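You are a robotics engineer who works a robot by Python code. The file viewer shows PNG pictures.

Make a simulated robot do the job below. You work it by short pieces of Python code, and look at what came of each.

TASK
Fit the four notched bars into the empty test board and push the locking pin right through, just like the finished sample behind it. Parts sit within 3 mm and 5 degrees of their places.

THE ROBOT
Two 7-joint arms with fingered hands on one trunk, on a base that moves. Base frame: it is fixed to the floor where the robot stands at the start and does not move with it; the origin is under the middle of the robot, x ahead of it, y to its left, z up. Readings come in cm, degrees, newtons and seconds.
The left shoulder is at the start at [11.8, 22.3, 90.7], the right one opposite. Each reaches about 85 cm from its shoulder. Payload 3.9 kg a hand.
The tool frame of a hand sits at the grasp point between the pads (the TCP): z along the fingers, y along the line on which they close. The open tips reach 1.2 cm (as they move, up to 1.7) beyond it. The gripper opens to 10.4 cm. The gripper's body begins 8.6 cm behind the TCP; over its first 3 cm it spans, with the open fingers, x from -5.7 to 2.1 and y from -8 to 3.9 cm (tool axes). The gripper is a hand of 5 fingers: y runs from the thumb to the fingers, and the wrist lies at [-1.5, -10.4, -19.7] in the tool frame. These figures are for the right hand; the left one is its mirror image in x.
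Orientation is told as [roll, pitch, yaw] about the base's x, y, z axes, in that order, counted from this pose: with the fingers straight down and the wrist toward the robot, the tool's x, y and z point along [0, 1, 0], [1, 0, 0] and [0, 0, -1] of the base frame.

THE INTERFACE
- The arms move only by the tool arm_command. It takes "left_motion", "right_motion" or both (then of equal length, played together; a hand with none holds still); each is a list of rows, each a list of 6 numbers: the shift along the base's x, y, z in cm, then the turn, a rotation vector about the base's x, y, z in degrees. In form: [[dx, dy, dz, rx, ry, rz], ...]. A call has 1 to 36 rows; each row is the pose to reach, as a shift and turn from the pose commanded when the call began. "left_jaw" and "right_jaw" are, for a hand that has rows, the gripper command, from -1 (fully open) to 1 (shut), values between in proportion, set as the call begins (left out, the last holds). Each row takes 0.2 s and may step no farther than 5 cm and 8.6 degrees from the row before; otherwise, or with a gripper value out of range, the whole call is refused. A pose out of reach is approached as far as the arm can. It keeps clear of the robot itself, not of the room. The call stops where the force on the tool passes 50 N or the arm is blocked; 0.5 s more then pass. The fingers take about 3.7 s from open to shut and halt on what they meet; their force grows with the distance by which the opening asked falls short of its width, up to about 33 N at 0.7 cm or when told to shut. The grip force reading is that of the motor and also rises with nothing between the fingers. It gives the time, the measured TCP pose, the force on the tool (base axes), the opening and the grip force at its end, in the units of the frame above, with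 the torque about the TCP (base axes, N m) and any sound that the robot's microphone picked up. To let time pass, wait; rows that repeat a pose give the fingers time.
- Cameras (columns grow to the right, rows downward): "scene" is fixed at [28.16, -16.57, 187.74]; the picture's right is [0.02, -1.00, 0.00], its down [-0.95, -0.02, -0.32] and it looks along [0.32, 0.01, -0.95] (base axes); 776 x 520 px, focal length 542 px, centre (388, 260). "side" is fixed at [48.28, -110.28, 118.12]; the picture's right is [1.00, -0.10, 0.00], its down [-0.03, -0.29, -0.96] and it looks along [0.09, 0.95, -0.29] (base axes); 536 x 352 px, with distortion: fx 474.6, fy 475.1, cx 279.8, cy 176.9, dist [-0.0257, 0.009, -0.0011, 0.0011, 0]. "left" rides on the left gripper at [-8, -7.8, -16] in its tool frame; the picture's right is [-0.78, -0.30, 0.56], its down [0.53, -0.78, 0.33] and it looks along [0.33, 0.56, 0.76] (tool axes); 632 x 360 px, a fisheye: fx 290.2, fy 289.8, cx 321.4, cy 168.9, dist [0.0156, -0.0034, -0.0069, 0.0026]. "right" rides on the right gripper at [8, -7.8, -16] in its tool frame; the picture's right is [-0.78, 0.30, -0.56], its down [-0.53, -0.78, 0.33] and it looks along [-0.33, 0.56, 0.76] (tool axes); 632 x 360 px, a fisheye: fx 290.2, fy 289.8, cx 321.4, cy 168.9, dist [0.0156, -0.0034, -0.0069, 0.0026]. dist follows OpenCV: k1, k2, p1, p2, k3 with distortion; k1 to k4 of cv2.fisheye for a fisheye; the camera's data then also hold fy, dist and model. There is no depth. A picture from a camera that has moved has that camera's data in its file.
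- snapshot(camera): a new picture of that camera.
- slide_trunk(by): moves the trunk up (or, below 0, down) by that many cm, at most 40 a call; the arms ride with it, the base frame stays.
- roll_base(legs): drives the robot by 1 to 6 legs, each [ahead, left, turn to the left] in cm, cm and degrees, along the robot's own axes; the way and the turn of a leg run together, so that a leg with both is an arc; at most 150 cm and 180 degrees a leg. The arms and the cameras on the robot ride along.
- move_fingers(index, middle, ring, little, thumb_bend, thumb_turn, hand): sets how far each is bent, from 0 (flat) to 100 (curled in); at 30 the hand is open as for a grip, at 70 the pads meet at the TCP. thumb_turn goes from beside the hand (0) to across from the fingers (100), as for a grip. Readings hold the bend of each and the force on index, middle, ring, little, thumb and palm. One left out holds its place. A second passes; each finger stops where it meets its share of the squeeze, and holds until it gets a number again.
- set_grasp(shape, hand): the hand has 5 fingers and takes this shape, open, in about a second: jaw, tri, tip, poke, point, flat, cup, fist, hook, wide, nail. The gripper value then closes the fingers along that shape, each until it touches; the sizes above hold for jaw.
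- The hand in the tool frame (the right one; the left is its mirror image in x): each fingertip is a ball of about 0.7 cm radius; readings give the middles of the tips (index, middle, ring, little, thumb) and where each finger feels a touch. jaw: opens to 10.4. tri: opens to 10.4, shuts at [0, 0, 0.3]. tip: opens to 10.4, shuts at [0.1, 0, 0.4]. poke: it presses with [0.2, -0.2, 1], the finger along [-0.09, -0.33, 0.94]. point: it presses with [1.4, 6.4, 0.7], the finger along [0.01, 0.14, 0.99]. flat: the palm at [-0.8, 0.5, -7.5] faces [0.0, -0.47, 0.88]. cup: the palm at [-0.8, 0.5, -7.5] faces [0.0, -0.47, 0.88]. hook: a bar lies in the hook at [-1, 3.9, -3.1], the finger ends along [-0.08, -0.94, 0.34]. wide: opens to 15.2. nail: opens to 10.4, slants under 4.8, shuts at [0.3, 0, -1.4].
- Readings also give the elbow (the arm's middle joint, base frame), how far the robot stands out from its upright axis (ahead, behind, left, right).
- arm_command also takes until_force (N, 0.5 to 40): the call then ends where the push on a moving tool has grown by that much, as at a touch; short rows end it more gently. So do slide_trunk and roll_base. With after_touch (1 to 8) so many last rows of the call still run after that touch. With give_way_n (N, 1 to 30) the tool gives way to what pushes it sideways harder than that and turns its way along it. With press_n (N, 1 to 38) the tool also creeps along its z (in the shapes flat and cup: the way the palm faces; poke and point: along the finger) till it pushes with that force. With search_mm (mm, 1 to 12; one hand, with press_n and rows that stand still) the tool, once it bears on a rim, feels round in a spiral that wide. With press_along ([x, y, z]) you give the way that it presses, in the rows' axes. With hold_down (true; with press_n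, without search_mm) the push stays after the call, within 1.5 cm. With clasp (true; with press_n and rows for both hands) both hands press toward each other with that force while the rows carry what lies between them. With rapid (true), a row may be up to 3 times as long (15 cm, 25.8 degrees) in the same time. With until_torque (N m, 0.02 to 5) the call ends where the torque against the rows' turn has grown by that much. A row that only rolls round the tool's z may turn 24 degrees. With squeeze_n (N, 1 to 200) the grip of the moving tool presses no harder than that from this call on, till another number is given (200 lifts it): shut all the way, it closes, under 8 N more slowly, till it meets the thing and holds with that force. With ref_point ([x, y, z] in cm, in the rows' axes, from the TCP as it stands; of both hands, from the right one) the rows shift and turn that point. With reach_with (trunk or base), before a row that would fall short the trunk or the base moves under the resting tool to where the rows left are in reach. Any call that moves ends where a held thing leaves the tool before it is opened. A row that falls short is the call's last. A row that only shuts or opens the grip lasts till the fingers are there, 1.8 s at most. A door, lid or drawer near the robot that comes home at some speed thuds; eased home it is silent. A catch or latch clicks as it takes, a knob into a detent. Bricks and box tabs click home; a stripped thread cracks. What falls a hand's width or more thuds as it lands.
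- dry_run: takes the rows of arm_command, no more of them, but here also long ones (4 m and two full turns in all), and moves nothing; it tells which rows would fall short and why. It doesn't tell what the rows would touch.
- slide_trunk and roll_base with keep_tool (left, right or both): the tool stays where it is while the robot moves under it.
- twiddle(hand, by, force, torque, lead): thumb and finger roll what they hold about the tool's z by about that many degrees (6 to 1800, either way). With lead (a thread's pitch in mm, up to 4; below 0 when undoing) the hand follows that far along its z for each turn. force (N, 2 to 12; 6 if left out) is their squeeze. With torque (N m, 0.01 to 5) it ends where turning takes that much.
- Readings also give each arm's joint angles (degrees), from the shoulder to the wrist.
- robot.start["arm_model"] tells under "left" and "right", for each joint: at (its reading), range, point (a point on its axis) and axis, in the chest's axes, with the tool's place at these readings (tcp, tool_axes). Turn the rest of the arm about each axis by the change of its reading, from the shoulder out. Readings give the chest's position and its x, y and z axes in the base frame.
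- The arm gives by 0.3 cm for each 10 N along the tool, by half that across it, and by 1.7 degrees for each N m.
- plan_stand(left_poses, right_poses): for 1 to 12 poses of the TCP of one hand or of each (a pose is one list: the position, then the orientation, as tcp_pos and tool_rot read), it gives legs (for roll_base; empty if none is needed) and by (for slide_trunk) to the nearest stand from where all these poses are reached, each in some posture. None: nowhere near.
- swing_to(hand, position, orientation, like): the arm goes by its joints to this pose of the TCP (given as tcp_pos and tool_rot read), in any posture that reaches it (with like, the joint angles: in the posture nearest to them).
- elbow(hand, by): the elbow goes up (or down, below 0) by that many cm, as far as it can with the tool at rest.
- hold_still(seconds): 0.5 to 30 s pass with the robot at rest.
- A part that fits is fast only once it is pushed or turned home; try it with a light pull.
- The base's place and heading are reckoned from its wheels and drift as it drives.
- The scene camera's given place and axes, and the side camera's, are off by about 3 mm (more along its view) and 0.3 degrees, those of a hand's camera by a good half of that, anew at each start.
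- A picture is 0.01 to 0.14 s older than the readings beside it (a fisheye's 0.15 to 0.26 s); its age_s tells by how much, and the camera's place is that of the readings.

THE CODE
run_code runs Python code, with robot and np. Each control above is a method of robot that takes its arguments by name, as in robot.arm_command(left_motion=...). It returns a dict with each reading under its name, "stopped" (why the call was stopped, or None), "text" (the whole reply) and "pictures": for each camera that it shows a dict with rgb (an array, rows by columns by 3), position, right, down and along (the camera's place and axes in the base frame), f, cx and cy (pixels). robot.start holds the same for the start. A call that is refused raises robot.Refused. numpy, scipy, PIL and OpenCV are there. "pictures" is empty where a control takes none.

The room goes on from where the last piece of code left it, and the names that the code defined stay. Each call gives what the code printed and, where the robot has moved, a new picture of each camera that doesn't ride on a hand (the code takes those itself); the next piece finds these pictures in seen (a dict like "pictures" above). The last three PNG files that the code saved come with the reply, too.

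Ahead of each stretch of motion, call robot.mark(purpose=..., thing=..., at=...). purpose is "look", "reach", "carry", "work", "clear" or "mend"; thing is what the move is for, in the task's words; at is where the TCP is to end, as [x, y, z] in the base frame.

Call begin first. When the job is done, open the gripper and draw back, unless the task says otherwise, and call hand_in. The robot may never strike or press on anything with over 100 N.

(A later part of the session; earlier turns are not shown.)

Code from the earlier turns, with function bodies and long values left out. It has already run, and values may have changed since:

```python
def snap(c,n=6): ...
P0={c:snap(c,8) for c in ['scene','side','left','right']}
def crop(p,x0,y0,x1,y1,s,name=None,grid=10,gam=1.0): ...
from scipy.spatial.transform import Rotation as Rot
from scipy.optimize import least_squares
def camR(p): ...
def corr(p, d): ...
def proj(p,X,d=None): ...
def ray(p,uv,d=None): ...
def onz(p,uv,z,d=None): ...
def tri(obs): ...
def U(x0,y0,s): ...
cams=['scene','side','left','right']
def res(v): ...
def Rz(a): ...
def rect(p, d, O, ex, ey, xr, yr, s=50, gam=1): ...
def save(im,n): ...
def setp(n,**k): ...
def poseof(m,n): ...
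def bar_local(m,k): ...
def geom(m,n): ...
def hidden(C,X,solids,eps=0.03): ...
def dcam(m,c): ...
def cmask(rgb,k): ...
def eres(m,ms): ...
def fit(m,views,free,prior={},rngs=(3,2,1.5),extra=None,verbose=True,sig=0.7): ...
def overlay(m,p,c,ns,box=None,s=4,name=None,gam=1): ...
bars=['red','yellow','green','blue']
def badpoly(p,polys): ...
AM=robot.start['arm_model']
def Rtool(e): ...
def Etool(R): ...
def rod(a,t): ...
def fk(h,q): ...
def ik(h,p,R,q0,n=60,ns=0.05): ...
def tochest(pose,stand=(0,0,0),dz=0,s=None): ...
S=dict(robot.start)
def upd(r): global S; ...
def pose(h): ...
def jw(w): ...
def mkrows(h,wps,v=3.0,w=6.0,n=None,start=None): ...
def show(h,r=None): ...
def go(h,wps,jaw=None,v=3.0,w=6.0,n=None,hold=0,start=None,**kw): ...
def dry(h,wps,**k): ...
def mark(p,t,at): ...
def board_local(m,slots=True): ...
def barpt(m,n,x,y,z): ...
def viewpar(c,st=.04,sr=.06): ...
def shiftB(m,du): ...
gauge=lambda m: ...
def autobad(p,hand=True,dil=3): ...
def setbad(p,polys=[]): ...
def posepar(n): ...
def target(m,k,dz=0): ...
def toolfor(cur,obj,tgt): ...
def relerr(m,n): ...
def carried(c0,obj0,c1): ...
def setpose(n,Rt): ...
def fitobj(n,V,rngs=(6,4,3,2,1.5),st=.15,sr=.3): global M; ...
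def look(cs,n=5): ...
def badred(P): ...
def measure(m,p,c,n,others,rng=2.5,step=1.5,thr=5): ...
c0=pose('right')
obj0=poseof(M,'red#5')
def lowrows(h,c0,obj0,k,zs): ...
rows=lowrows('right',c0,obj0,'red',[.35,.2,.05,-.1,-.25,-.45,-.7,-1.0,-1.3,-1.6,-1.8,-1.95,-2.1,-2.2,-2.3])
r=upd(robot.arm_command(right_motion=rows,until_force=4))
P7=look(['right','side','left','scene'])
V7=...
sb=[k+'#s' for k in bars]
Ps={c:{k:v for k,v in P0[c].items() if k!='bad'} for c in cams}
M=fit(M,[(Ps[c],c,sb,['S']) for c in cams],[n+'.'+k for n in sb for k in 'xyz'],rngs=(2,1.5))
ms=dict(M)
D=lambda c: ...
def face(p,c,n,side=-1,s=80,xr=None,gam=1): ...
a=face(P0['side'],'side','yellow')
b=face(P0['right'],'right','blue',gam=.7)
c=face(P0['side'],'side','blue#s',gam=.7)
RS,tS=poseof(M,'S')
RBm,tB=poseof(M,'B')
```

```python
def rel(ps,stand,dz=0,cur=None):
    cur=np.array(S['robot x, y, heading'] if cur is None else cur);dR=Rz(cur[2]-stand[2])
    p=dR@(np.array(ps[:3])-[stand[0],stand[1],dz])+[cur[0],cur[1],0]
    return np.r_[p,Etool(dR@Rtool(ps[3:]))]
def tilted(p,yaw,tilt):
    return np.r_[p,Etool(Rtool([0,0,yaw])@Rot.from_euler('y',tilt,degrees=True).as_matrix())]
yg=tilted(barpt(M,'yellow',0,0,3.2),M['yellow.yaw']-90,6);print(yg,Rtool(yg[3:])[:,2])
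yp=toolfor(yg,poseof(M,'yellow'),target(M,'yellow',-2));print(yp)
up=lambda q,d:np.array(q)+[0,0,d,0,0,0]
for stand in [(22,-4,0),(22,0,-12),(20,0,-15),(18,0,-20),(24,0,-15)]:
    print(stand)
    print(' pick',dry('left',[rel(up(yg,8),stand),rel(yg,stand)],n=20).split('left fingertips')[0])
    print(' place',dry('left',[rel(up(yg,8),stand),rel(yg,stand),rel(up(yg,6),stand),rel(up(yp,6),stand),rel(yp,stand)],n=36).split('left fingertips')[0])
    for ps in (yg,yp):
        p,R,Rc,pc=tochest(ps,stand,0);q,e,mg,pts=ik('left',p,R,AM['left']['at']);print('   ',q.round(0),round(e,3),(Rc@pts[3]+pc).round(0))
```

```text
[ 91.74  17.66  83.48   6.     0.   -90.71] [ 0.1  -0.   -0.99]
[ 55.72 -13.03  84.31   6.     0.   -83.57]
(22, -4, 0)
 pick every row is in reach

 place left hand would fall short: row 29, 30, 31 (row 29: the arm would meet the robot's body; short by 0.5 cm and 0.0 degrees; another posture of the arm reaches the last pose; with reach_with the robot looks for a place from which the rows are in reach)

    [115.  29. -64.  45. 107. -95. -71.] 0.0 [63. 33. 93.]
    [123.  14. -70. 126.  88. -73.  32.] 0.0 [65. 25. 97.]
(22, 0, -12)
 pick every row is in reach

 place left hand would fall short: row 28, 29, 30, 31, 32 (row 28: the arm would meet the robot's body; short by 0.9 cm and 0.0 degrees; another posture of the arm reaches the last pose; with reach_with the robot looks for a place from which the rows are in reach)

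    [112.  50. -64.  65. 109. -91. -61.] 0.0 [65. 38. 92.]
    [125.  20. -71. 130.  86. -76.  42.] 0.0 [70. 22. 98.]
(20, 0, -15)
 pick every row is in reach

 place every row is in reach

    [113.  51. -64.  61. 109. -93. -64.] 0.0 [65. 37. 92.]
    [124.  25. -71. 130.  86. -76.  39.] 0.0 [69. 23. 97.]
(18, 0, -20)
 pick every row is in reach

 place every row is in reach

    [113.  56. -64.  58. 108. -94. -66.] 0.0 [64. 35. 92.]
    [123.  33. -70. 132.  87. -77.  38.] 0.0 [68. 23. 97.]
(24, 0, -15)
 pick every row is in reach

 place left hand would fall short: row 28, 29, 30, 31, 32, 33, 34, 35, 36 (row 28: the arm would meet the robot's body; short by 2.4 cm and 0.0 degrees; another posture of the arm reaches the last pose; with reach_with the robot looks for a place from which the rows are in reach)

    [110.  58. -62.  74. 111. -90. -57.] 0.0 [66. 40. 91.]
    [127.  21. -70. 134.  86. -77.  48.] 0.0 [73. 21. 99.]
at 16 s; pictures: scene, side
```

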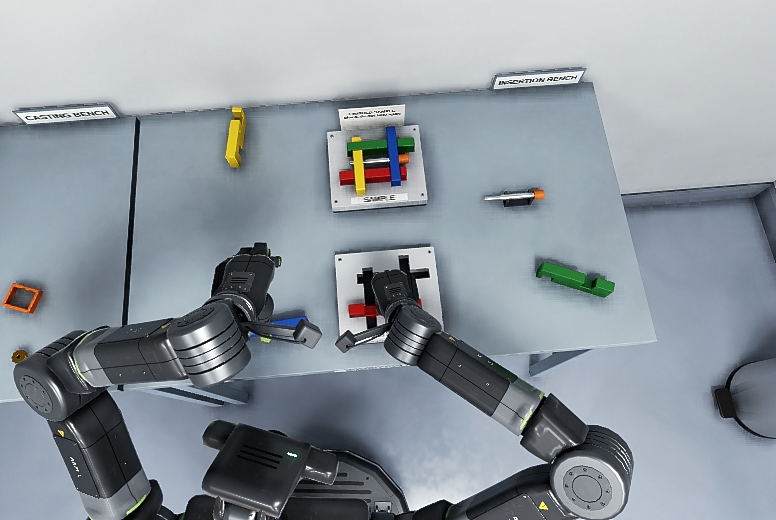

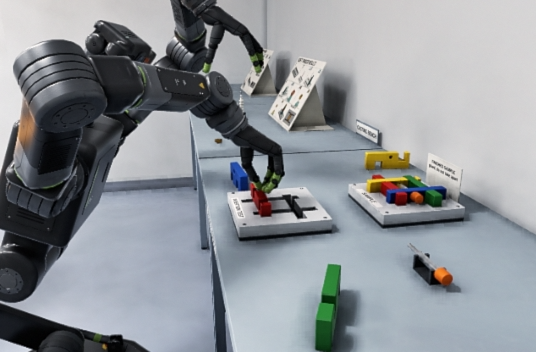

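```python
A=(17,0,-18)
print(' place',dry('left',[rel(up(yg,8),A),rel(yg,A),rel(up(yg,6),A),rel(up(yp,6),A),rel(yp,A)],n=36).split('left fingertips')[0])
p,R,Rc,pc=tochest(yg,A,0);print(ik('left',p,R,AM['left']['at'])[:3])
park=rel([56,-52,104.5,0,0,-12],A);print(park)
wp=[pose('right')+[0,-0.8,4,0,0,0],park];print(dry('right',wp))
mark('clear','red bar',park)
r=go('right',wp,jaw=-1)
mark('reach','yellow bar',yg)
# an arc that ends at the stand
th=np.radians(A[2]+0.1);V=np.array([[np.sin(th),-(1-np.cos(th))],[1-np.cos(th),np.sin(th)]])/th
leg=np.linalg.solve(V,[A[0]-.09,A[1]-.12]);print(leg)
r=upd(robot.roll_base(legs=[[float(leg[0]),float(leg[1]),A[2]+0.1]]));print(r['text'])
P8=look(['right','side','left','scene'])
overlay(M,P8['left'],'left',['B','red#6','S','yellow']+sb,box=(0,0,632,360),s=2,name='a.png');
overlay(M,P8['right'],'right',['B','red#6','S','green'],box=(0,0,632,360),s=2,name='b.png');
```

```text
place every row is in reach

(array([114.55,  50.65, -63.98,  51.13, 107.11, -94.75, -69.02]), np.float64(1.6637751603371287e-15), np.float64(20.25351901315443))
[ 53.18 -37.38 104.5    0.     0.     5.9 ]
every row is in reach
right fingertips at the last pose, as now bent (base frame): [[54.0, -36.7, 104.0], [53.8, -38.4, 104.0], [53.9, -40.0, 104.4], [54.2, -41.6, 105.6], [52.7, -37.4, 104.2]]
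stopped: None | t 19.6 | pos [53.08, -37.36, 104.49] rot [0.1, 0.1, 6.0] F [0.7, -0.2, -0.3] T [0.04, 0.02, 0.01] w 9.53 gf 0.0 ff [0.0, 0.0, 0.0, 0.1, 0.0, 0.1]
[16.79  2.52]
clock: 22.0
left_tcp_pos: [63.12, -15.09, 109.98]
left_tool_rot: [0.1, 0.0, -18.7]
left_wrist_force: [-0.5, -0.3, -1.6]
left_ft_torque: [-0.01, -0.02, -0.02]
left_grip_width: 10.39
left_grip_force: 0.1
left_shape: jaw
left_bend: [30.0, 30.0, 30.0, 30.0, 30.0, 97.0]
left_finger forces: [0.0, 0.0, 0.1, 0.0, 0.0, 0.0]
left_fingertips: [[-0.61, 5.75, 0.33], [1.07, 5.9, 0.35], [2.83, 6.05, -0.01], [4.3, 5.66, -1.92], [0.02, -5.88, 0.27]]
left_joint angles: [152.8, 12.0, -65.5, 80.2, 89.0, -115.4, 68.7]
left_elbow: [60.01, 13.81, 112.41]
right_tcp_pos: [55.3, -52.75, 104.52]
right_tool_rot: [0.1, 0.1, -12.6]
right_wrist_force: [0.3, 0.5, 0.0]
right_ft_torque: [0.01, -0.02, 0.0]
right_grip_width: 9.53
right_grip_force: 0.1
right_shape: jaw
right_bend: [31.0, 30.0, 30.0, 30.0, 35.0, 98.0]
right_finger forces: [0.0, 0.1, 0.0, 0.0, 0.1, 0.1]
right_fingertips: [[0.59, 5.85, 0.25], [-1.05, 5.87, 0.35], [-2.76, 5.86, 0.01], [-4.32, 5.69, -1.97], [-0.03, -5.94, 0.17]]
right_joint angles: [5.9, 122.8, 51.6, 85.8, 112.7, -84.0, 16.1]
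right_elbow: [18.61, -52.47, 108.74]
trunk travel left (down, up): [-5.8, 33.3]
robot x, y, heading: [17.21, -0.44, -18.8]
stands out: [60.7, 45.6, 34.7, 56.5]
chest position: [24.88, -3.2, 92.03]
chest axes: [[0.875, -0.2958, -0.3832], [0.3209, 0.9471, 0.0017], [0.3624, -0.1244, 0.9237]]
at 27 s; pictures: scene, side, a.png, b.png
```

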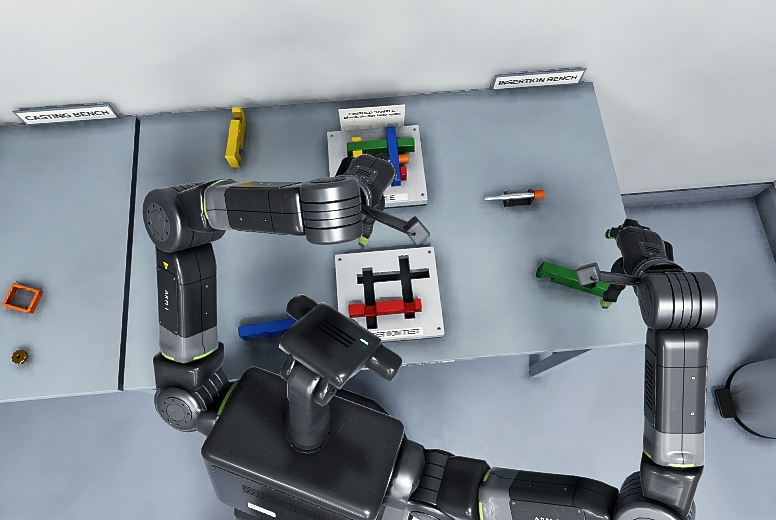

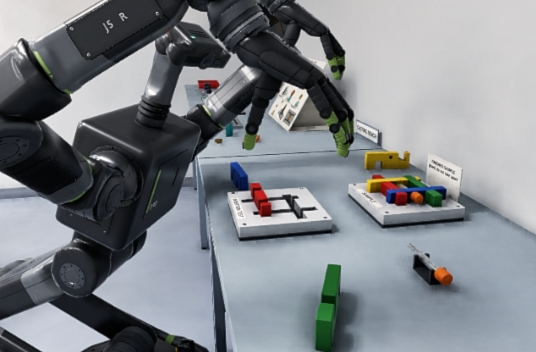

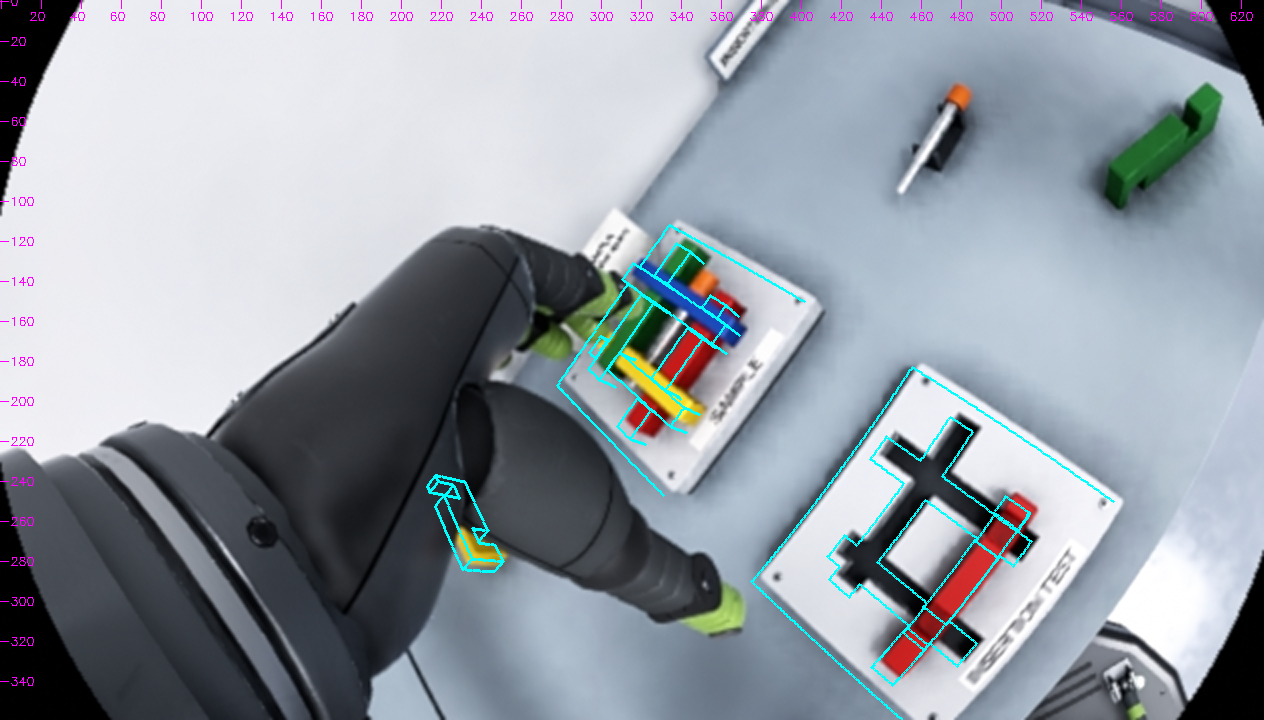

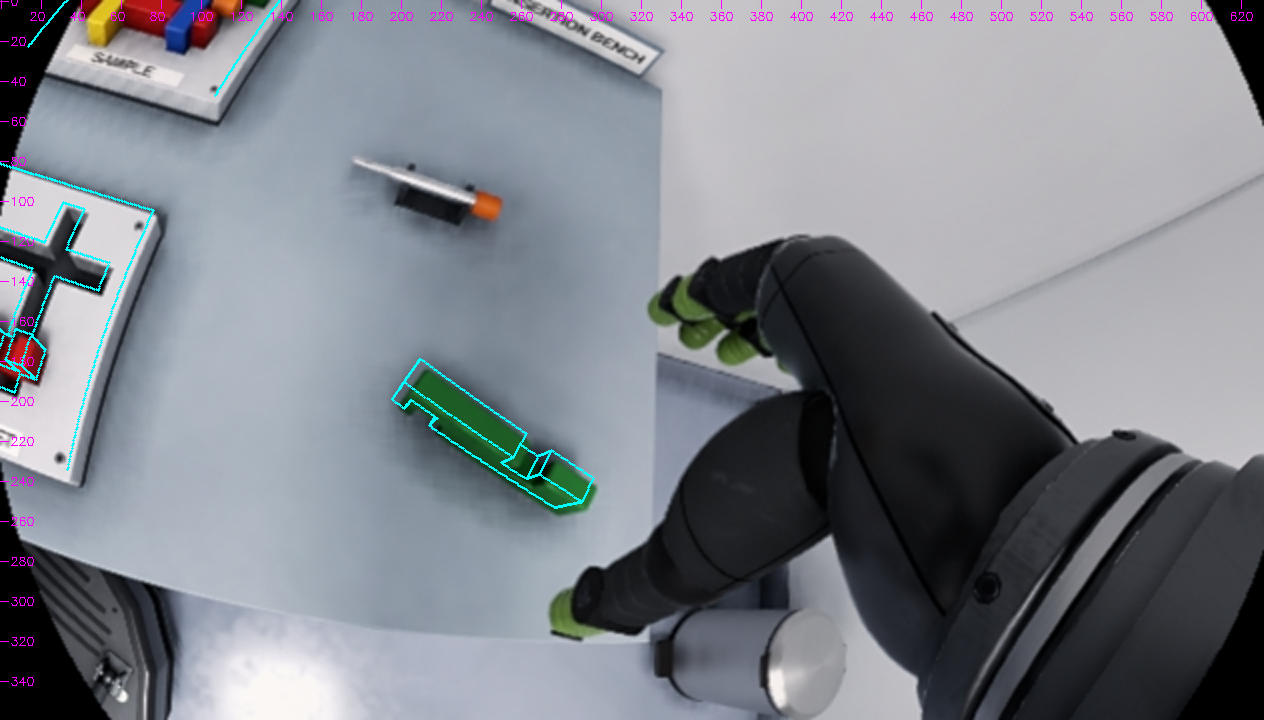

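```python
DRR=np.eye(3);DRt=np.zeros(3)   # world = DRR @ reckoned + DRt
_snap=snap
def snap(c,n=6):
    ims=[]
    for i in range(n):
        r=robot.snapshot(camera=c);p=r['pictures'][c];ims.append(p['rgb'].astype(np.float32))
    S.update({k:v for k,v in r.items() if k not in('pictures','stopped')})
    p=dict(p);p['rgb']=np.clip(np.mean(ims,0)+.5,0,255).astype(np.uint8)
    if c in('left','right'):
        p['raw']={k:np.array(p[k]) for k in('position','right','down','along')};toworld(p)
    return p
def toworld(p):
    p['position']=DRR@p['raw']['position']+DRt
    for k in('right','down','along'): p[k]=DRR@p['raw'][k]
def pose(h): return np.r_[DRR@np.array(S[h+'_tcp_pos'])+DRt,Etool(DRR@Rtool(S[h+'_tool_rot']))]
def torows(rows):
    rows=np.array(rows,float);return np.c_[rows[:,:3]@DRR,rows[:,3:]@DRR].round(3).tolist()
_mk=mkrows
def mkrows(*a,**k): return torows(_mk(*a,**k))
_low=lowrows
def lowrows(*a): return torows(_low(*a))
def mark(p,t,at): robot.mark(purpose=p,thing=t,at=[round(float(x),2) for x in DRR.T@(np.array(at[:3])-DRt)])
def drift(V,rngs=(8,5,3,2)):
    global DRR,DRt
    for rng in rngs:
        ms=[measure(M,v[0],v[1],n,v[2]+(v[3] if len(v)>3 else []),rng) for v in V for n in v[2]];ms=[z for z in ms if z and len(z['I'])]
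        x0=np.r_[DRt[:2],np.degrees(np.arctan2(DRR[1,0],DRR[0,0]))]
        def f(x):
            global DRR,DRt
            DRR=Rz(x[2]);DRt=np.r_[x[:2],0]
            for v in V: toworld(v[0])
            return np.concatenate(eres(M,ms))
        so=least_squares(f,x0,loss='cauchy',f_scale=rng/4);e=f(so.x)
    print('drift',so.x,np.median(np.abs(e)))
P8=look(['right','side','left','scene']);print(S['clock'],S['robot x, y, heading'])
setbad(P8['left']);setbad(P8['right'])
drift([(P8['left'],'left',['B','red#6','green']),(P8['right'],'right',['B','green'],['red#6'])])
V8=[(P8['left'],'left#8',['B','red#6','green']),(P8['right'],'right#8',['B','green'],['red#6']),(P8['scene'],'scene',['red#6'],['B']),(P8['side'],'side',['red#6'],['B'])]
fitobj('red#6',V8+V7[:1],rngs=(2,1.5))
overlay(M,P8['left'],'left',['B','red#6','S','yellow','green']+sb,box=(200,0,632,360),s=3,name='a.png');
```

```text
22.0 [17.21, -0.44, -18.8]
drift [0.02 0.07 0.54] 0.2354239452314919
red#6.x 53.373(0.027); red#6.y -16.096(0.022); red#6.z 81.160(0.032); red#6.yaw 96.456(0.137); red#6.rx -0.299(0.373); red#6.ry -0.600(0.299); left#8.d0 -0.150(0.073); left#8.d1 0.008(0.083); left#8.d2 0.024(0.062); left#8.d3 0.037(0.105); left#8.d4 -0.148(0.115); left#8.d5 0.057(0.046); right#8.d0 0.021(0.080); right#8.d1 0.127(0.086); right#8.d2 -0.005(0.063); right#8.d3 -0.043(0.109); right#8.d4 -0.155(0.126); right#8.d5 -0.056(0.062); right#6.d0 0.166(0.059); right#6.d1 0.149(0.035); right#6.d2 -0.020(0.018); right#6.d3 -0.066(0.084); right#6.d4 0.027(0.134); right#6.d5 -0.076(0.063)
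[('left#8', 'B', 510, 0.09), ('left#8', 'red#6', 164, 0.15), ('left#8', 'green', 170, 0.16), ('right#8', 'B', 263, 0.1), ('right#8', 'green', 229, 0.17), ('scene', 'red#6', 93, 0.13), ('side', 'red#6', 46, 0.12), ('right#6', 'B', 427, 0.1), ('right#6', 'red#6', 194, 0.09)]
relative to slot (along, across, up, roll, pitch, yaw): [ 0.11 -0.01 -1.95 -0.3  -0.6   0.02]
at 33 s; pictures: a.png
```

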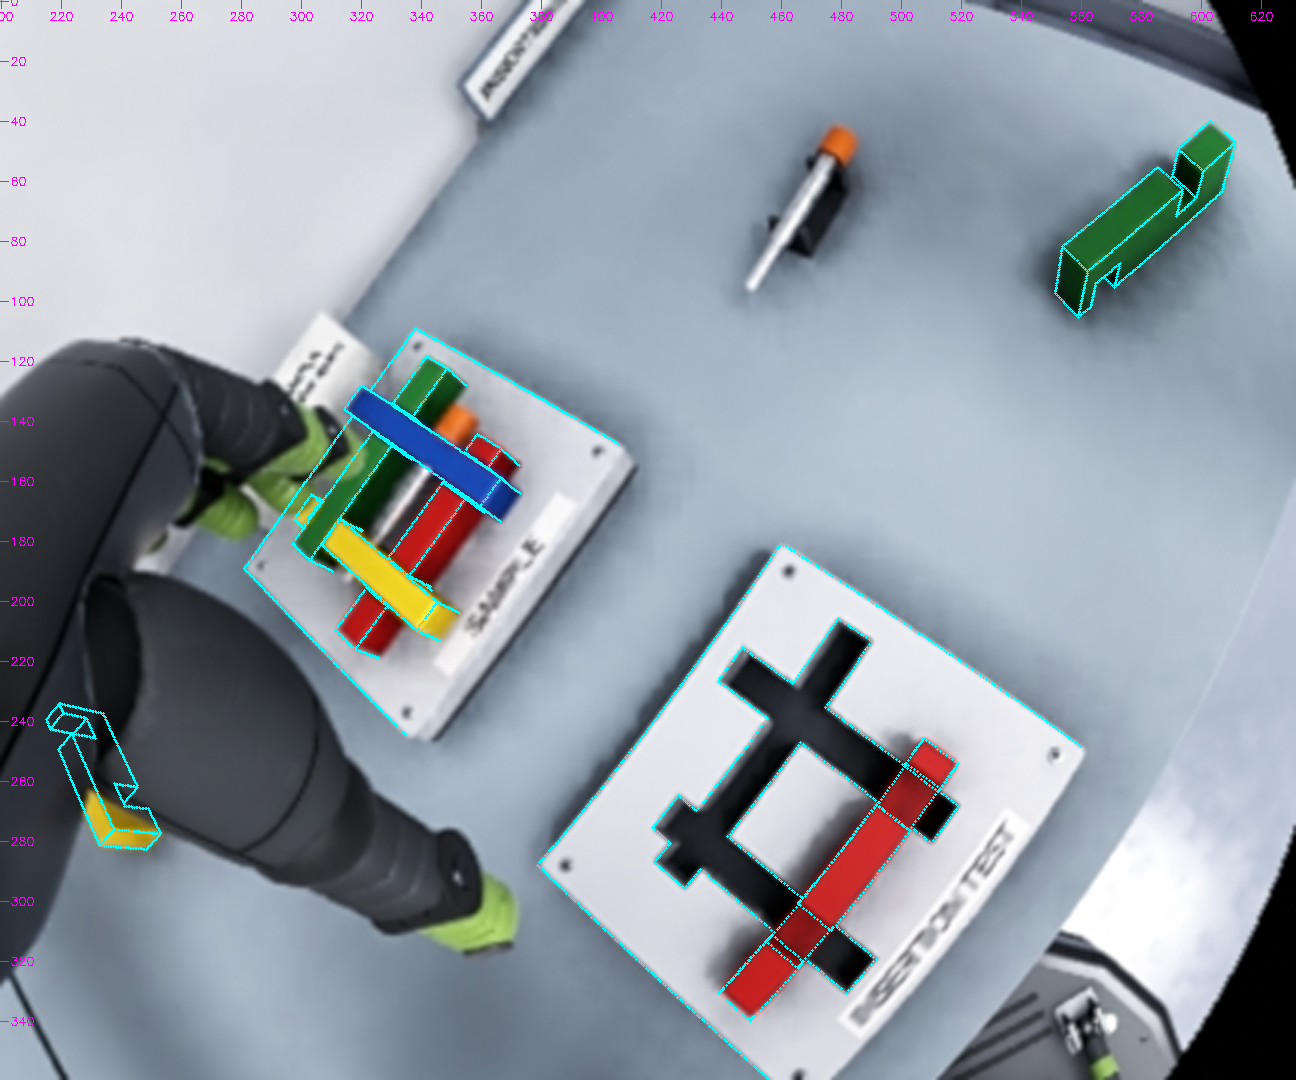

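```python
yg=tilted(barpt(M,'yellow',0,0,3.25),M['yellow.yaw']-90,6)
mark('reach','yellow bar',yg)
r=upd(robot.set_grasp(shape='tri',hand='left'));print(S['left_fingertips'],S['left_bend'],S['robot x, y, heading'])
wp=[np.r_[yg[:3]+[-3,-2.5,10],6,0,-86],up(yg,4.5)];print(dry('left',wp,v=3.3))
r=go('left',wp,jaw=jw(4.5),v=3.3,hold=1);print(S['left_fingertips'],S['left_elbow'],S['left_joint angles'])
P9=look(['left','side','scene'])
overlay(M,P9['left'],'left',['S','yellow']+sb,box=(0,0,632,360),s=2,name='a.png');
```

```text
[[-0.94, 5.79, 0.27], [0.89, 5.95, 0.45], [2.61, -0.74, -5.0], [3.66, -1.01, -5.45], [0.02, -5.88, 0.27]] [31.0, 30.0, 92.0, 92.0, 30.0, 97.0] [17.21, -0.44, -18.8]
every row is in reach
left fingertips at the last pose, as now bent (base frame): [[90.8, 11.0, 87.7], [92.6, 10.9, 87.8], [93.8, 17.5, 93.4], [94.8, 17.7, 94.4], [91.9, 22.8, 87.9]]
stopped: None | t 40.7 | pos [91.73, 16.84, 88.03] rot [6.1, 0.2, -91.2] F [0.1, 0.2, -0.1] T [0.01, 0.01, 0.01] w 4.45 gf 0.2 ff [0.0, 0.0, 0.0, 0.0, 0.0, 0.0]
[[-0.89, 2.95, 0.47], [0.86, 3.01, 0.44], [2.54, -0.73, -5.49], [3.66, -0.82, -6.25], [-0.05, -3.03, 0.3]] [64.8, 31.8, 94.07] [117.2, 47.8, -55.8, 47.7, 100.6, -102.3, -67.2]
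at 44 s; pictures: scene, side, a.png
```

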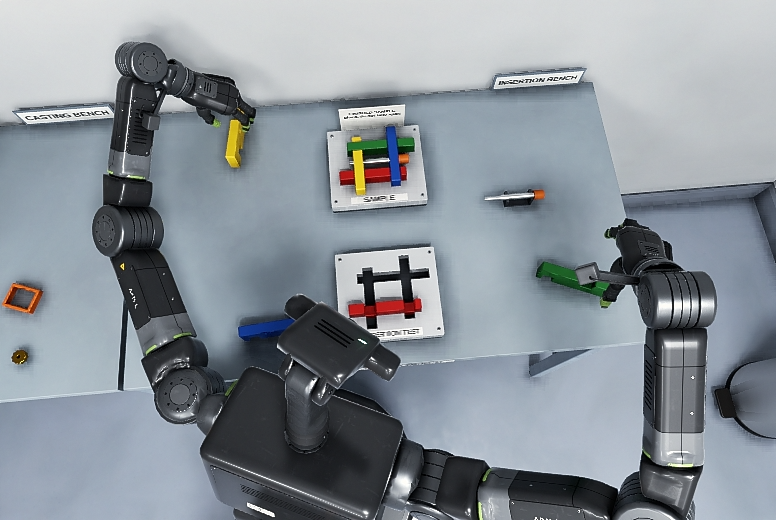

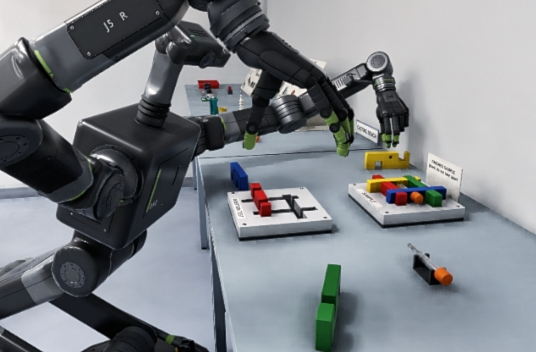

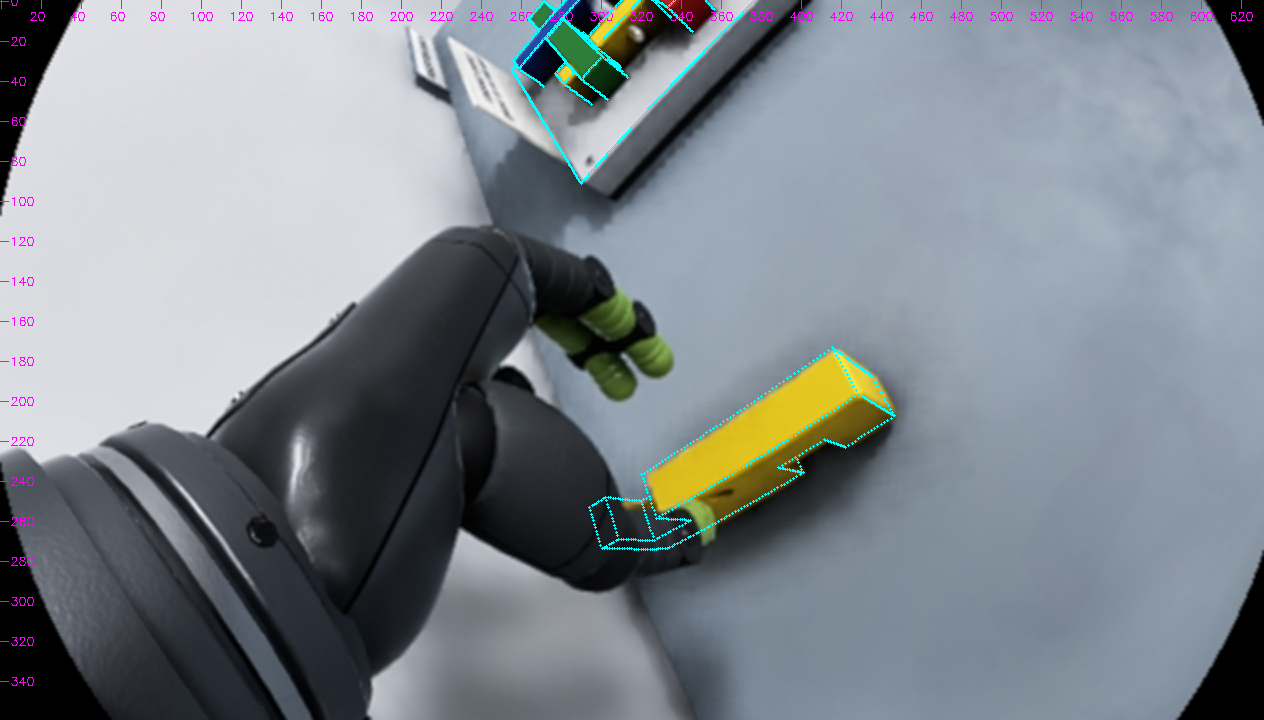

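```python
setbad(P9['left'],[[(300,250),(322,249),(328,255),(345,248),(360,255),(358,280),(300,300)]])
f1,p1=viewpar('left#9',.12,.2)
M=fit(M,[(P9['left'],'left#9',['yellow']),(P0['scene'],'scene',['yellow']),(P0['side'],'side',['yellow'])],['yellow.'+k for k in 'x y yaw L n0 n1'.split()]+f1,p1,rngs=(3,2,1.5))
R,t=poseof(M,'yellow')
save(rect(P9['left'],D('left#9'),t+R[:,1]*M['bar.W']/2,R[:,0],R[:,2],(-7,7),(-.5,5),80),'b.png')
def true_pose(h,p,c):
    # the tool's pose as the hand picture places it
    Ra,Ca=corr(p,D(h));Rb,Cb=corr(p,D(c));dR=Rb.T@Ra;q=pose(h)
    return np.r_[dR@(q[:3]-Ca)+Cb,Etool(dR@Rtool(q[3:]))]
tp=true_pose('left',P9['left'],'left#9');print(tp,pose('left'))
yg=tilted(barpt(M,'yellow',0.35,0,3.2),M['yellow.yaw']-90,6)
r=go('left',[yg],v=2,start=tp)
r=upd(robot.arm_command(left_motion=[[0]*6]*4,left_jaw=1,squeeze_n=20));show('left');print(S['left_fingertips'],S['left_touch'])
P10=look(['side','scene','left'],4)
overlay(M,P10['left'],'left#9',['yellow'],name='a.png');
```

```text
yellow.x 91.747(0.039); yellow.y 17.661(0.023); yellow.yaw -0.615(0.201); yellow.L 12.380(0.077); yellow.n0 -2.689(0.049); yellow.n1 4.059(0.049); left#9.d0 -0.084(0.064); left#9.d1 -0.012(0.062); left#9.d2 0.077(0.076); left#9.d3 -0.042(0.149); left#9.d4 0.151(0.156); left#9.d5 -0.062(0.172)
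[('left#9', 'yellow', 255, 0.1), ('scene', 'yellow', 124, 0.12), ('side', 'yellow', 46, 0.23)]
[ 91.7   17.66  88.07   6.24   0.11 -90.69] [ 91.59  17.77  88.03   6.1    0.2  -90.66]
stopped: None | t 47.4 | pos [92.26, 16.77, 83.55] rot [5.5, 0.2, -91.1] F [1.0, 0.4, -0.1] T [-0.02, 0.04, 0.0] w 4.45 gf 0.0 ff [0.0, 0.0, 0.0, 0.0, 0.1, 0.0]
stopped: None | t 49.9 | pos [92.25, 16.8, 83.54] rot [5.5, 0.2, -91.1] F [-0.7, -0.2, -0.1] T [-0.01, -0.01, -0.04] w 1.44 gf 20.3 ff [9.9, 8.0, 0.0, 0.1, 18.0, 0.1]
[[-0.84, 1.4, 0.36], [1.04, 1.32, 0.32], [2.4, -0.7, -6.25], [3.62, -0.76, -6.85], [-0.01, -1.54, 0.28]] [[-0.83, 0.93, 0.43], [0.98, 0.91, 0.38], None, None, [-0.07, -1.01, 0.22]]
at 53 s; pictures: scene, side, b.png, a.png
```

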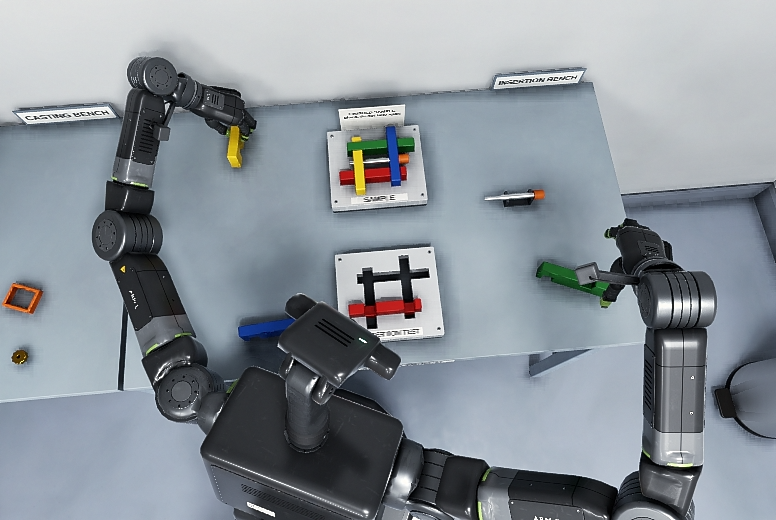

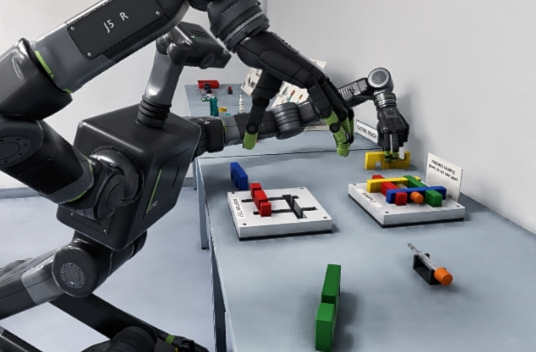

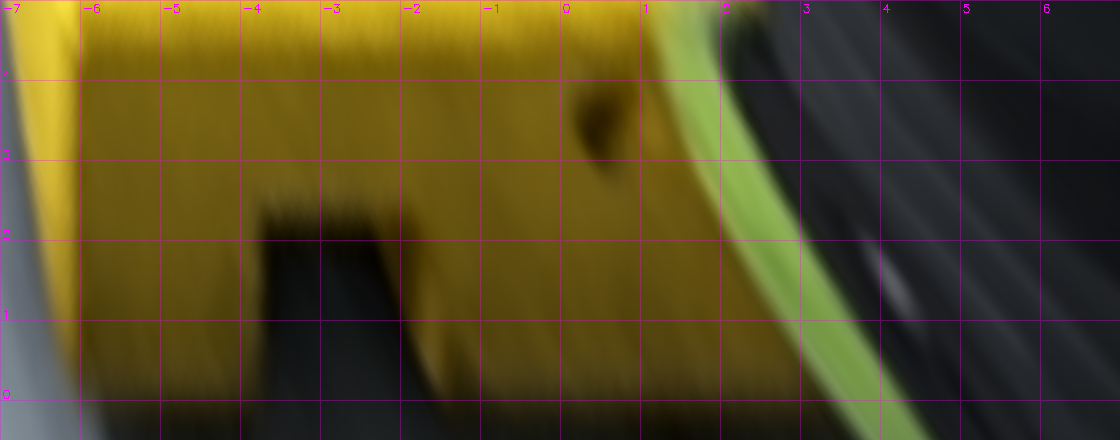

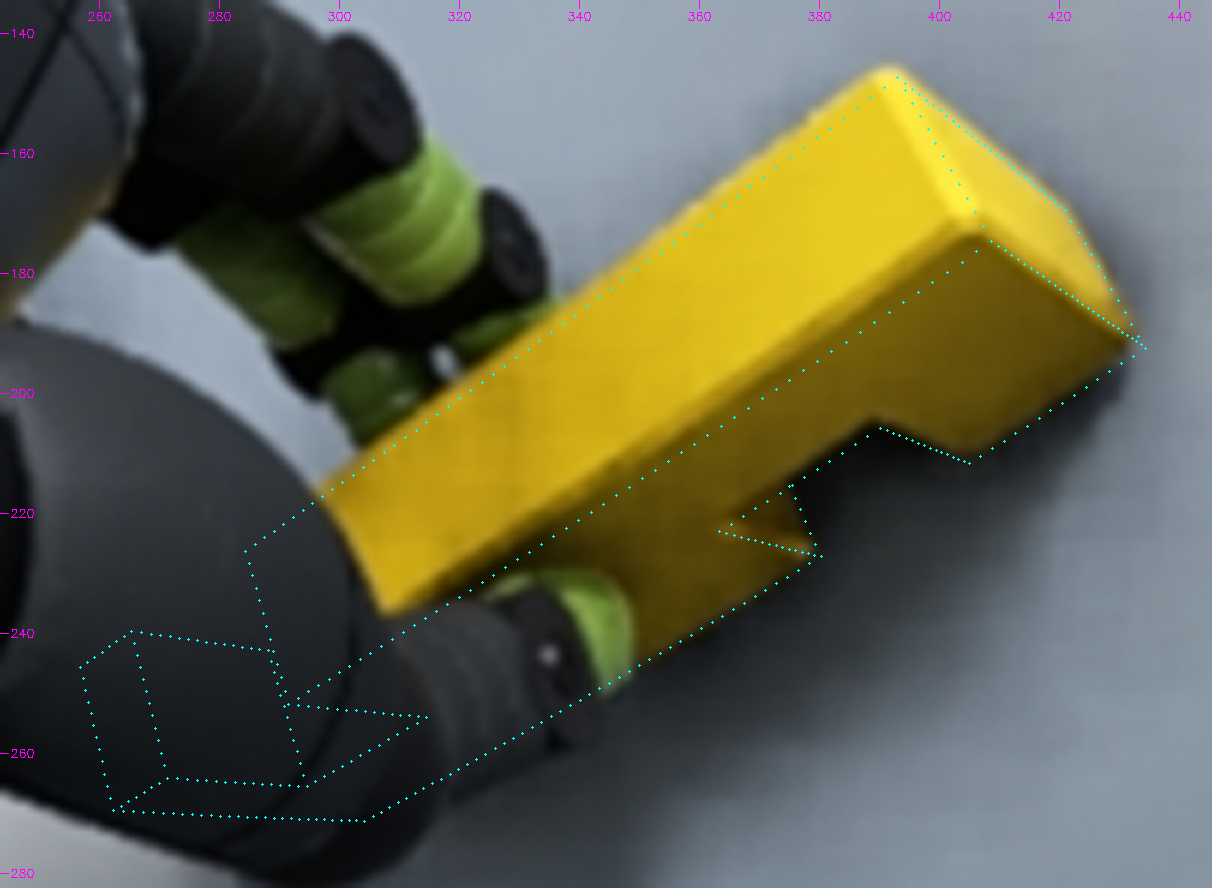

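```python
LH=[(0,100),(300,100),(338,170),(338,186),(303,210),(298,215),(310,234),(325,231),(340,226),(352,235),(350,250),(335,265),(300,290),(200,360),(0,360)]
setbad(P10['left'],[LH])
setpose('yellow#1',poseof(M,'yellow'))
for i in range(6): M['left#10.d%d'%i]=M['left#9.d%d'%i]
fitobj('yellow#1',[(P10['left'],'left#10',['yellow#1'])],rngs=(4,3,2),st=.001,sr=.001)
c0=pose('left');obj0=poseof(M,'yellow#1')
hov=toolfor(c0,obj0,target(M,'yellow',3.1));print(hov)
wp=[c0+[-0.3,0,2.5,0,0,0],np.r_[85,13.5,89,hov[3],hov[4],-89.5],hov+[4,4.5,1.2,0,0,0],hov]
print(dry('left',wp,v=2.8))
mark('carry','yellow bar',up(hov,-5.1))
r=go('left',wp,v=2.8,hold=1);print(S['left_fingertips'],S['left_touch'],S['left_elbow'],S['left_joint angles'])
P11=look(['side','scene','left'],4)
setpose('yellow#2',carried(c0,obj0,pose('left')));print('predicted',relerr(M,'yellow#2'))
overlay(M,P11['left'],'left',['B','red#6','yellow#2'],name='a.png');
overlay(M,P11['side'],'side',['B','red#6','yellow#2'],name='b.png');
overlay(M,P11['scene'],'scene',['B','red#6','yellow#2'],name='c.png');
```

```text
yellow#1.x 91.552(0.018); yellow#1.y 17.724(0.033); yellow#1.z 80.294(0.073); yellow#1.yaw -0.988(0.268); yellow#1.rx 1.166(0.349); yellow#1.ry 1.995(0.400); left#10.d0 -0.000(0.001); left#10.d1 0.000(0.001); left#10.d2 -0.000(0.001); left#10.d3 0.000(0.001); left#10.d4 -0.000(0.001); left#10.d5 -0.000(0.001)
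[('left#10', 'yellow#1', 207, 0.17)]
relative to slot (along, across, up, roll, pitch, yaw): [39.05 26.55 -2.82  1.29  1.92 -7.44]
[ 56.15 -12.9   89.48   7.49  -0.98 -83.13]
every row is in reach
left fingertips at the last pose, as now bent (base frame): [[55.3, -14.9, 89.0], [57.0, -14.8, 89.3], [57.5, -12.7, 96.2], [58.6, -12.5, 96.9], [55.8, -11.9, 89.1]]
stopped: None | t 61.1 | pos [56.11, -13.53, 89.37] rot [7.7, -1.2, -83.7] F [-0.2, -1.2, -1.0] T [0.01, 0.01, -0.01] w 1.23 gf 19.7 ff [10.7, 6.7, 0.0, 0.0, 17.8, 0.1]
[[-0.93, 1.35, 0.46], [0.8, 1.37, 0.41], [2.54, -0.49, -6.52], [3.68, -0.48, -7.0], [-0.01, -1.59, 0.35]] [[-0.86, 0.99, 0.44], [0.88, 0.9, 0.52], None, None, [-0.01, -1.1, 0.36]] [66.68, 22.08, 98.03] [125.3, 30.6, -62.7, 125.7, 92.3, -82.0, 32.6]
predicted [ 0.11 -0.06  2.99 -0.22 -0.22 -0.02]
at 64 s; pictures: scene, side, a.png, b.png, c.png
```

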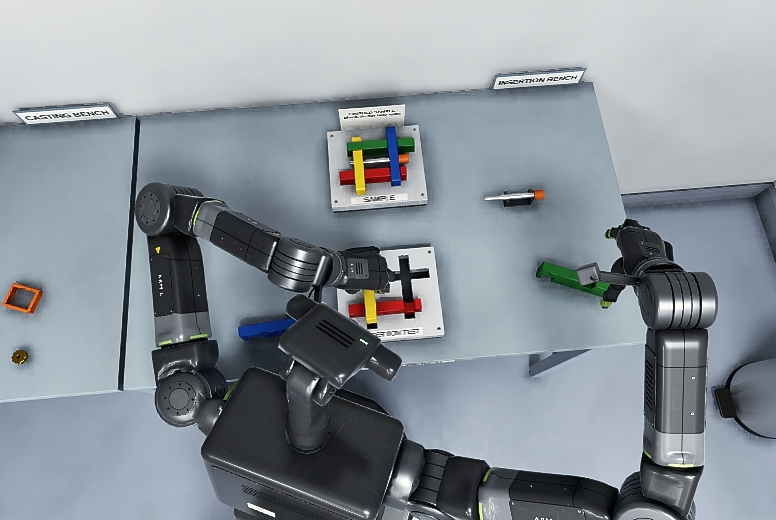

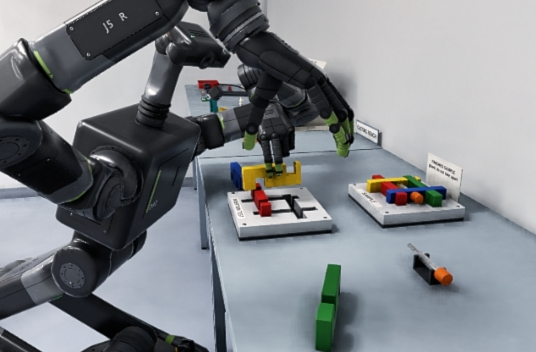

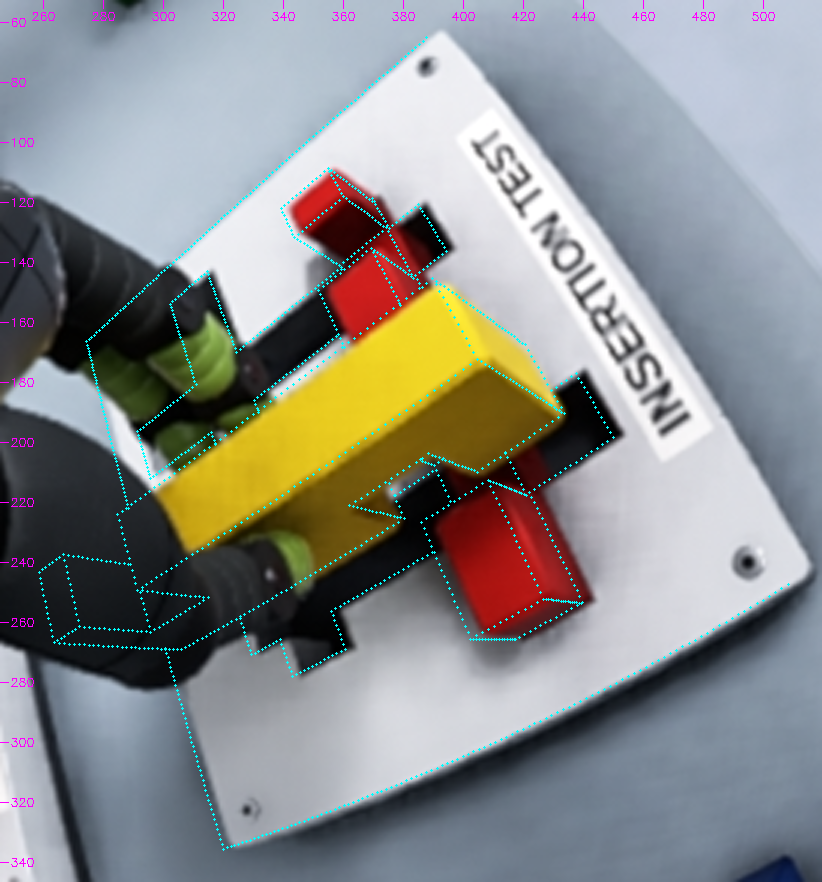

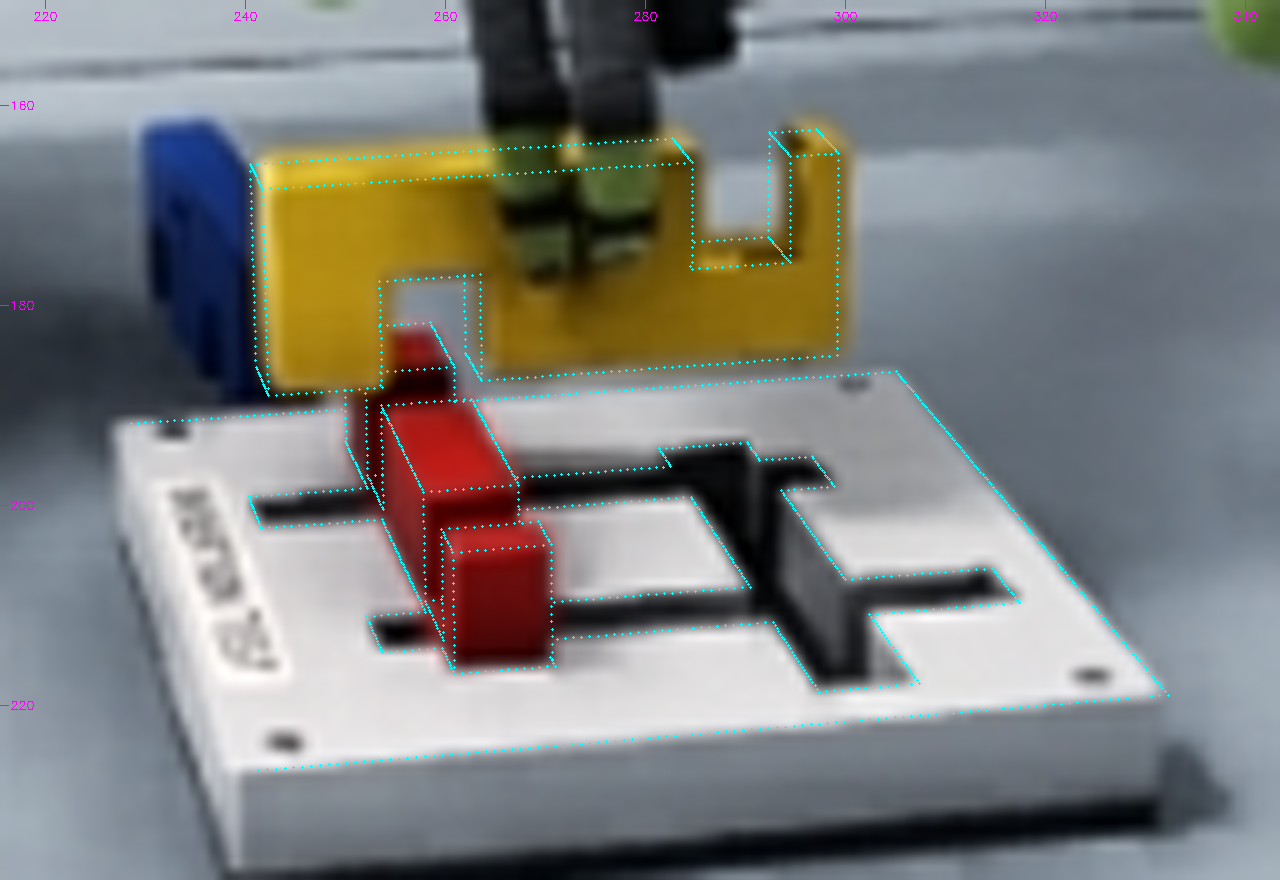

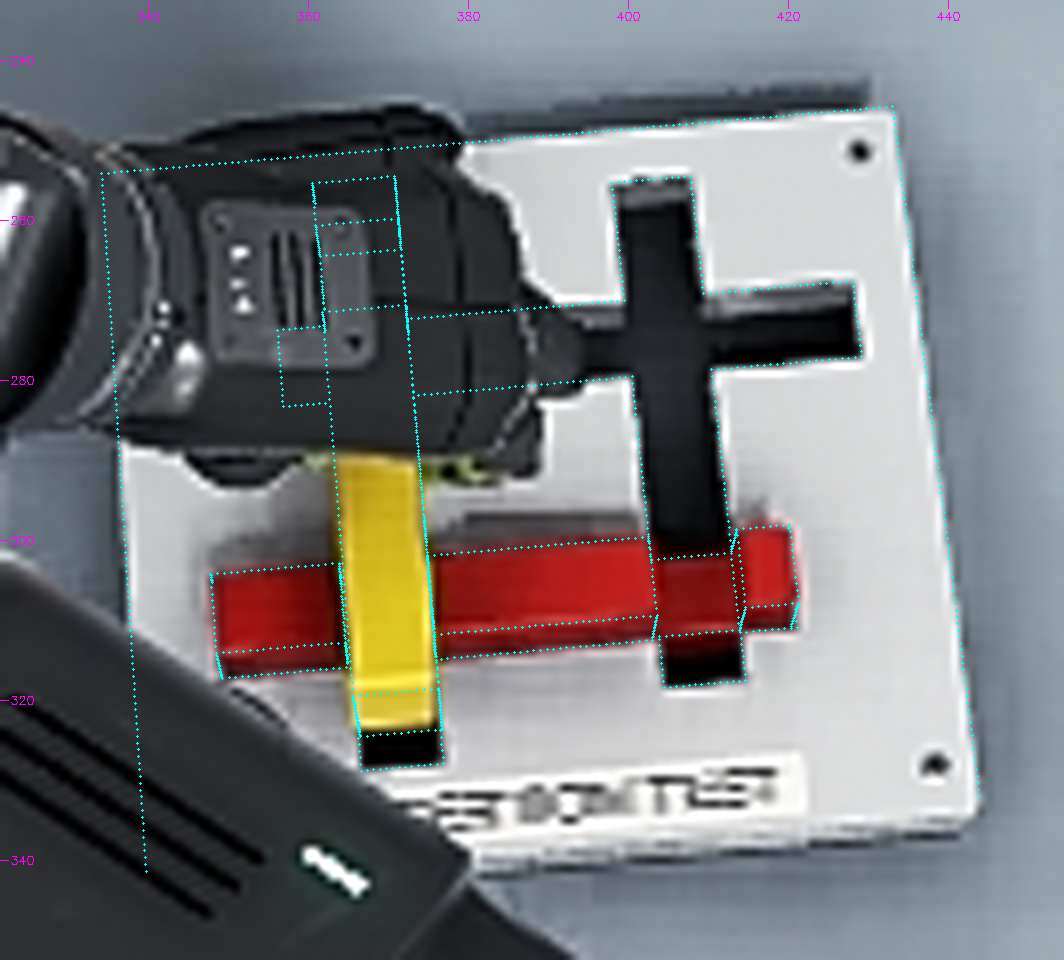

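```python
def badyel(P,dy=0):
    setbad(P['left'],[LH]);setbad(P['side'],[[(262,150+dy),(283,150+dy),(283,178+dy),(265,179+dy)]]);setbad(P['scene'],[[(330,240),(397,240),(397,294),(330,294)]])
badyel(P11)
V11=[(P11['left'],'left#11',['B','red#6','yellow#2']),(P11['side'],'side',['yellow#2'],['B','red#6']),(P11['scene'],'scene',['yellow#2'],['B','red#6'])]
fitobj('yellow#2',V11,rngs=(3,2,1.5))
f1,p1=viewpar('left#11',.15,.3);f2,p2=viewpar('left#9',.12,.2)
M=fit(M,V11+[(P9['left'],'left#9',['yellow']),(P0['scene'],'scene',['yellow']),(P0['side'],'side',['yellow'])],posepar('yellow#2')+['yellow.'+k for k in 'x y yaw L n0 n1'.split()]+f1+f2,{**p1,**p2},rngs=(2,1.5));print(relerr(M,'yellow#2'))
overlay(M,P11['left'],'left#11',['B','red#6','yellow#2'],box=(270,90,470,290),s=5,name='a.png');
overlay(M,P11['side'],'side',['B','red#6','yellow#2'],name='b.png');
```

```text
yellow#2.x 56.089(0.021); yellow#2.y -12.998(0.021); yellow#2.z 86.190(0.028); yellow#2.yaw 6.328(0.242); yellow#2.rx 0.157(0.296); yellow#2.ry -0.514(0.310); left#11.d0 -0.321(0.049); left#11.d1 0.049(0.038); left#11.d2 0.131(0.016); left#11.d3 -0.004(0.080); left#11.d4 -0.211(0.113); left#11.d5 -0.111(0.055)
[('left#11', 'B', 367, 0.1), ('left#11', 'red#6', 219, 0.24), ('left#11', 'yellow#2', 191, 0.17), ('side', 'yellow#2', 79, 0.15), ('scene', 'yellow#2', 22, 0.33)]
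relative to slot (along, across, up, roll, pitch, yaw): [ 0.37 -0.01  3.08  0.16 -0.51 -0.1 ]
yellow#2.x 56.088(0.027); yellow#2.y -13.000(0.022); yellow#2.z 86.191(0.028); yellow#2.yaw 6.289(0.240); yellow#2.rx 0.149(0.300); yellow#2.ry -0.490(0.307); yellow.x 91.746(0.037); yellow.y 17.660(0.023); yellow.yaw -0.611(0.199); yellow.L 12.376(0.043); yellow.n0 -2.691(0.037); yellow.n1 4.064(0.039); left#11.d0 -0.320(0.050); left#11.d1 0.047(0.038); left#11.d2 0.132(0.016); left#11.d3 0.002(0.080); left#11.d4 -0.209(0.113); left#11.d5 -0.114(0.056); left#9.d0 -0.086(0.064); left#9.d1 -0.012(0.061); left#9.d2 0.077(0.070); left#9.d3 -0.041(0.148); left#9.d4 0.154(0.156); left#9.d5 -0.058(0.170)
[('left#11', 'B', 366, 0.1), ('left#11', 'red#6', 219, 0.24), ('left#11', 'yellow#2', 194, 0.17), ('side', 'yellow#2', 79, 0.15), ('scene', 'yellow#2', 22, 0.33), ('left#9', 'yellow', 255, 0.11), ('scene', 'yellow', 124, 0.12), ('side', 'yellow', 46, 0.22)]
[ 0.37 -0.01  3.08  0.15 -0.49 -0.14]
at 64 s; pictures: a.png, b.png
```

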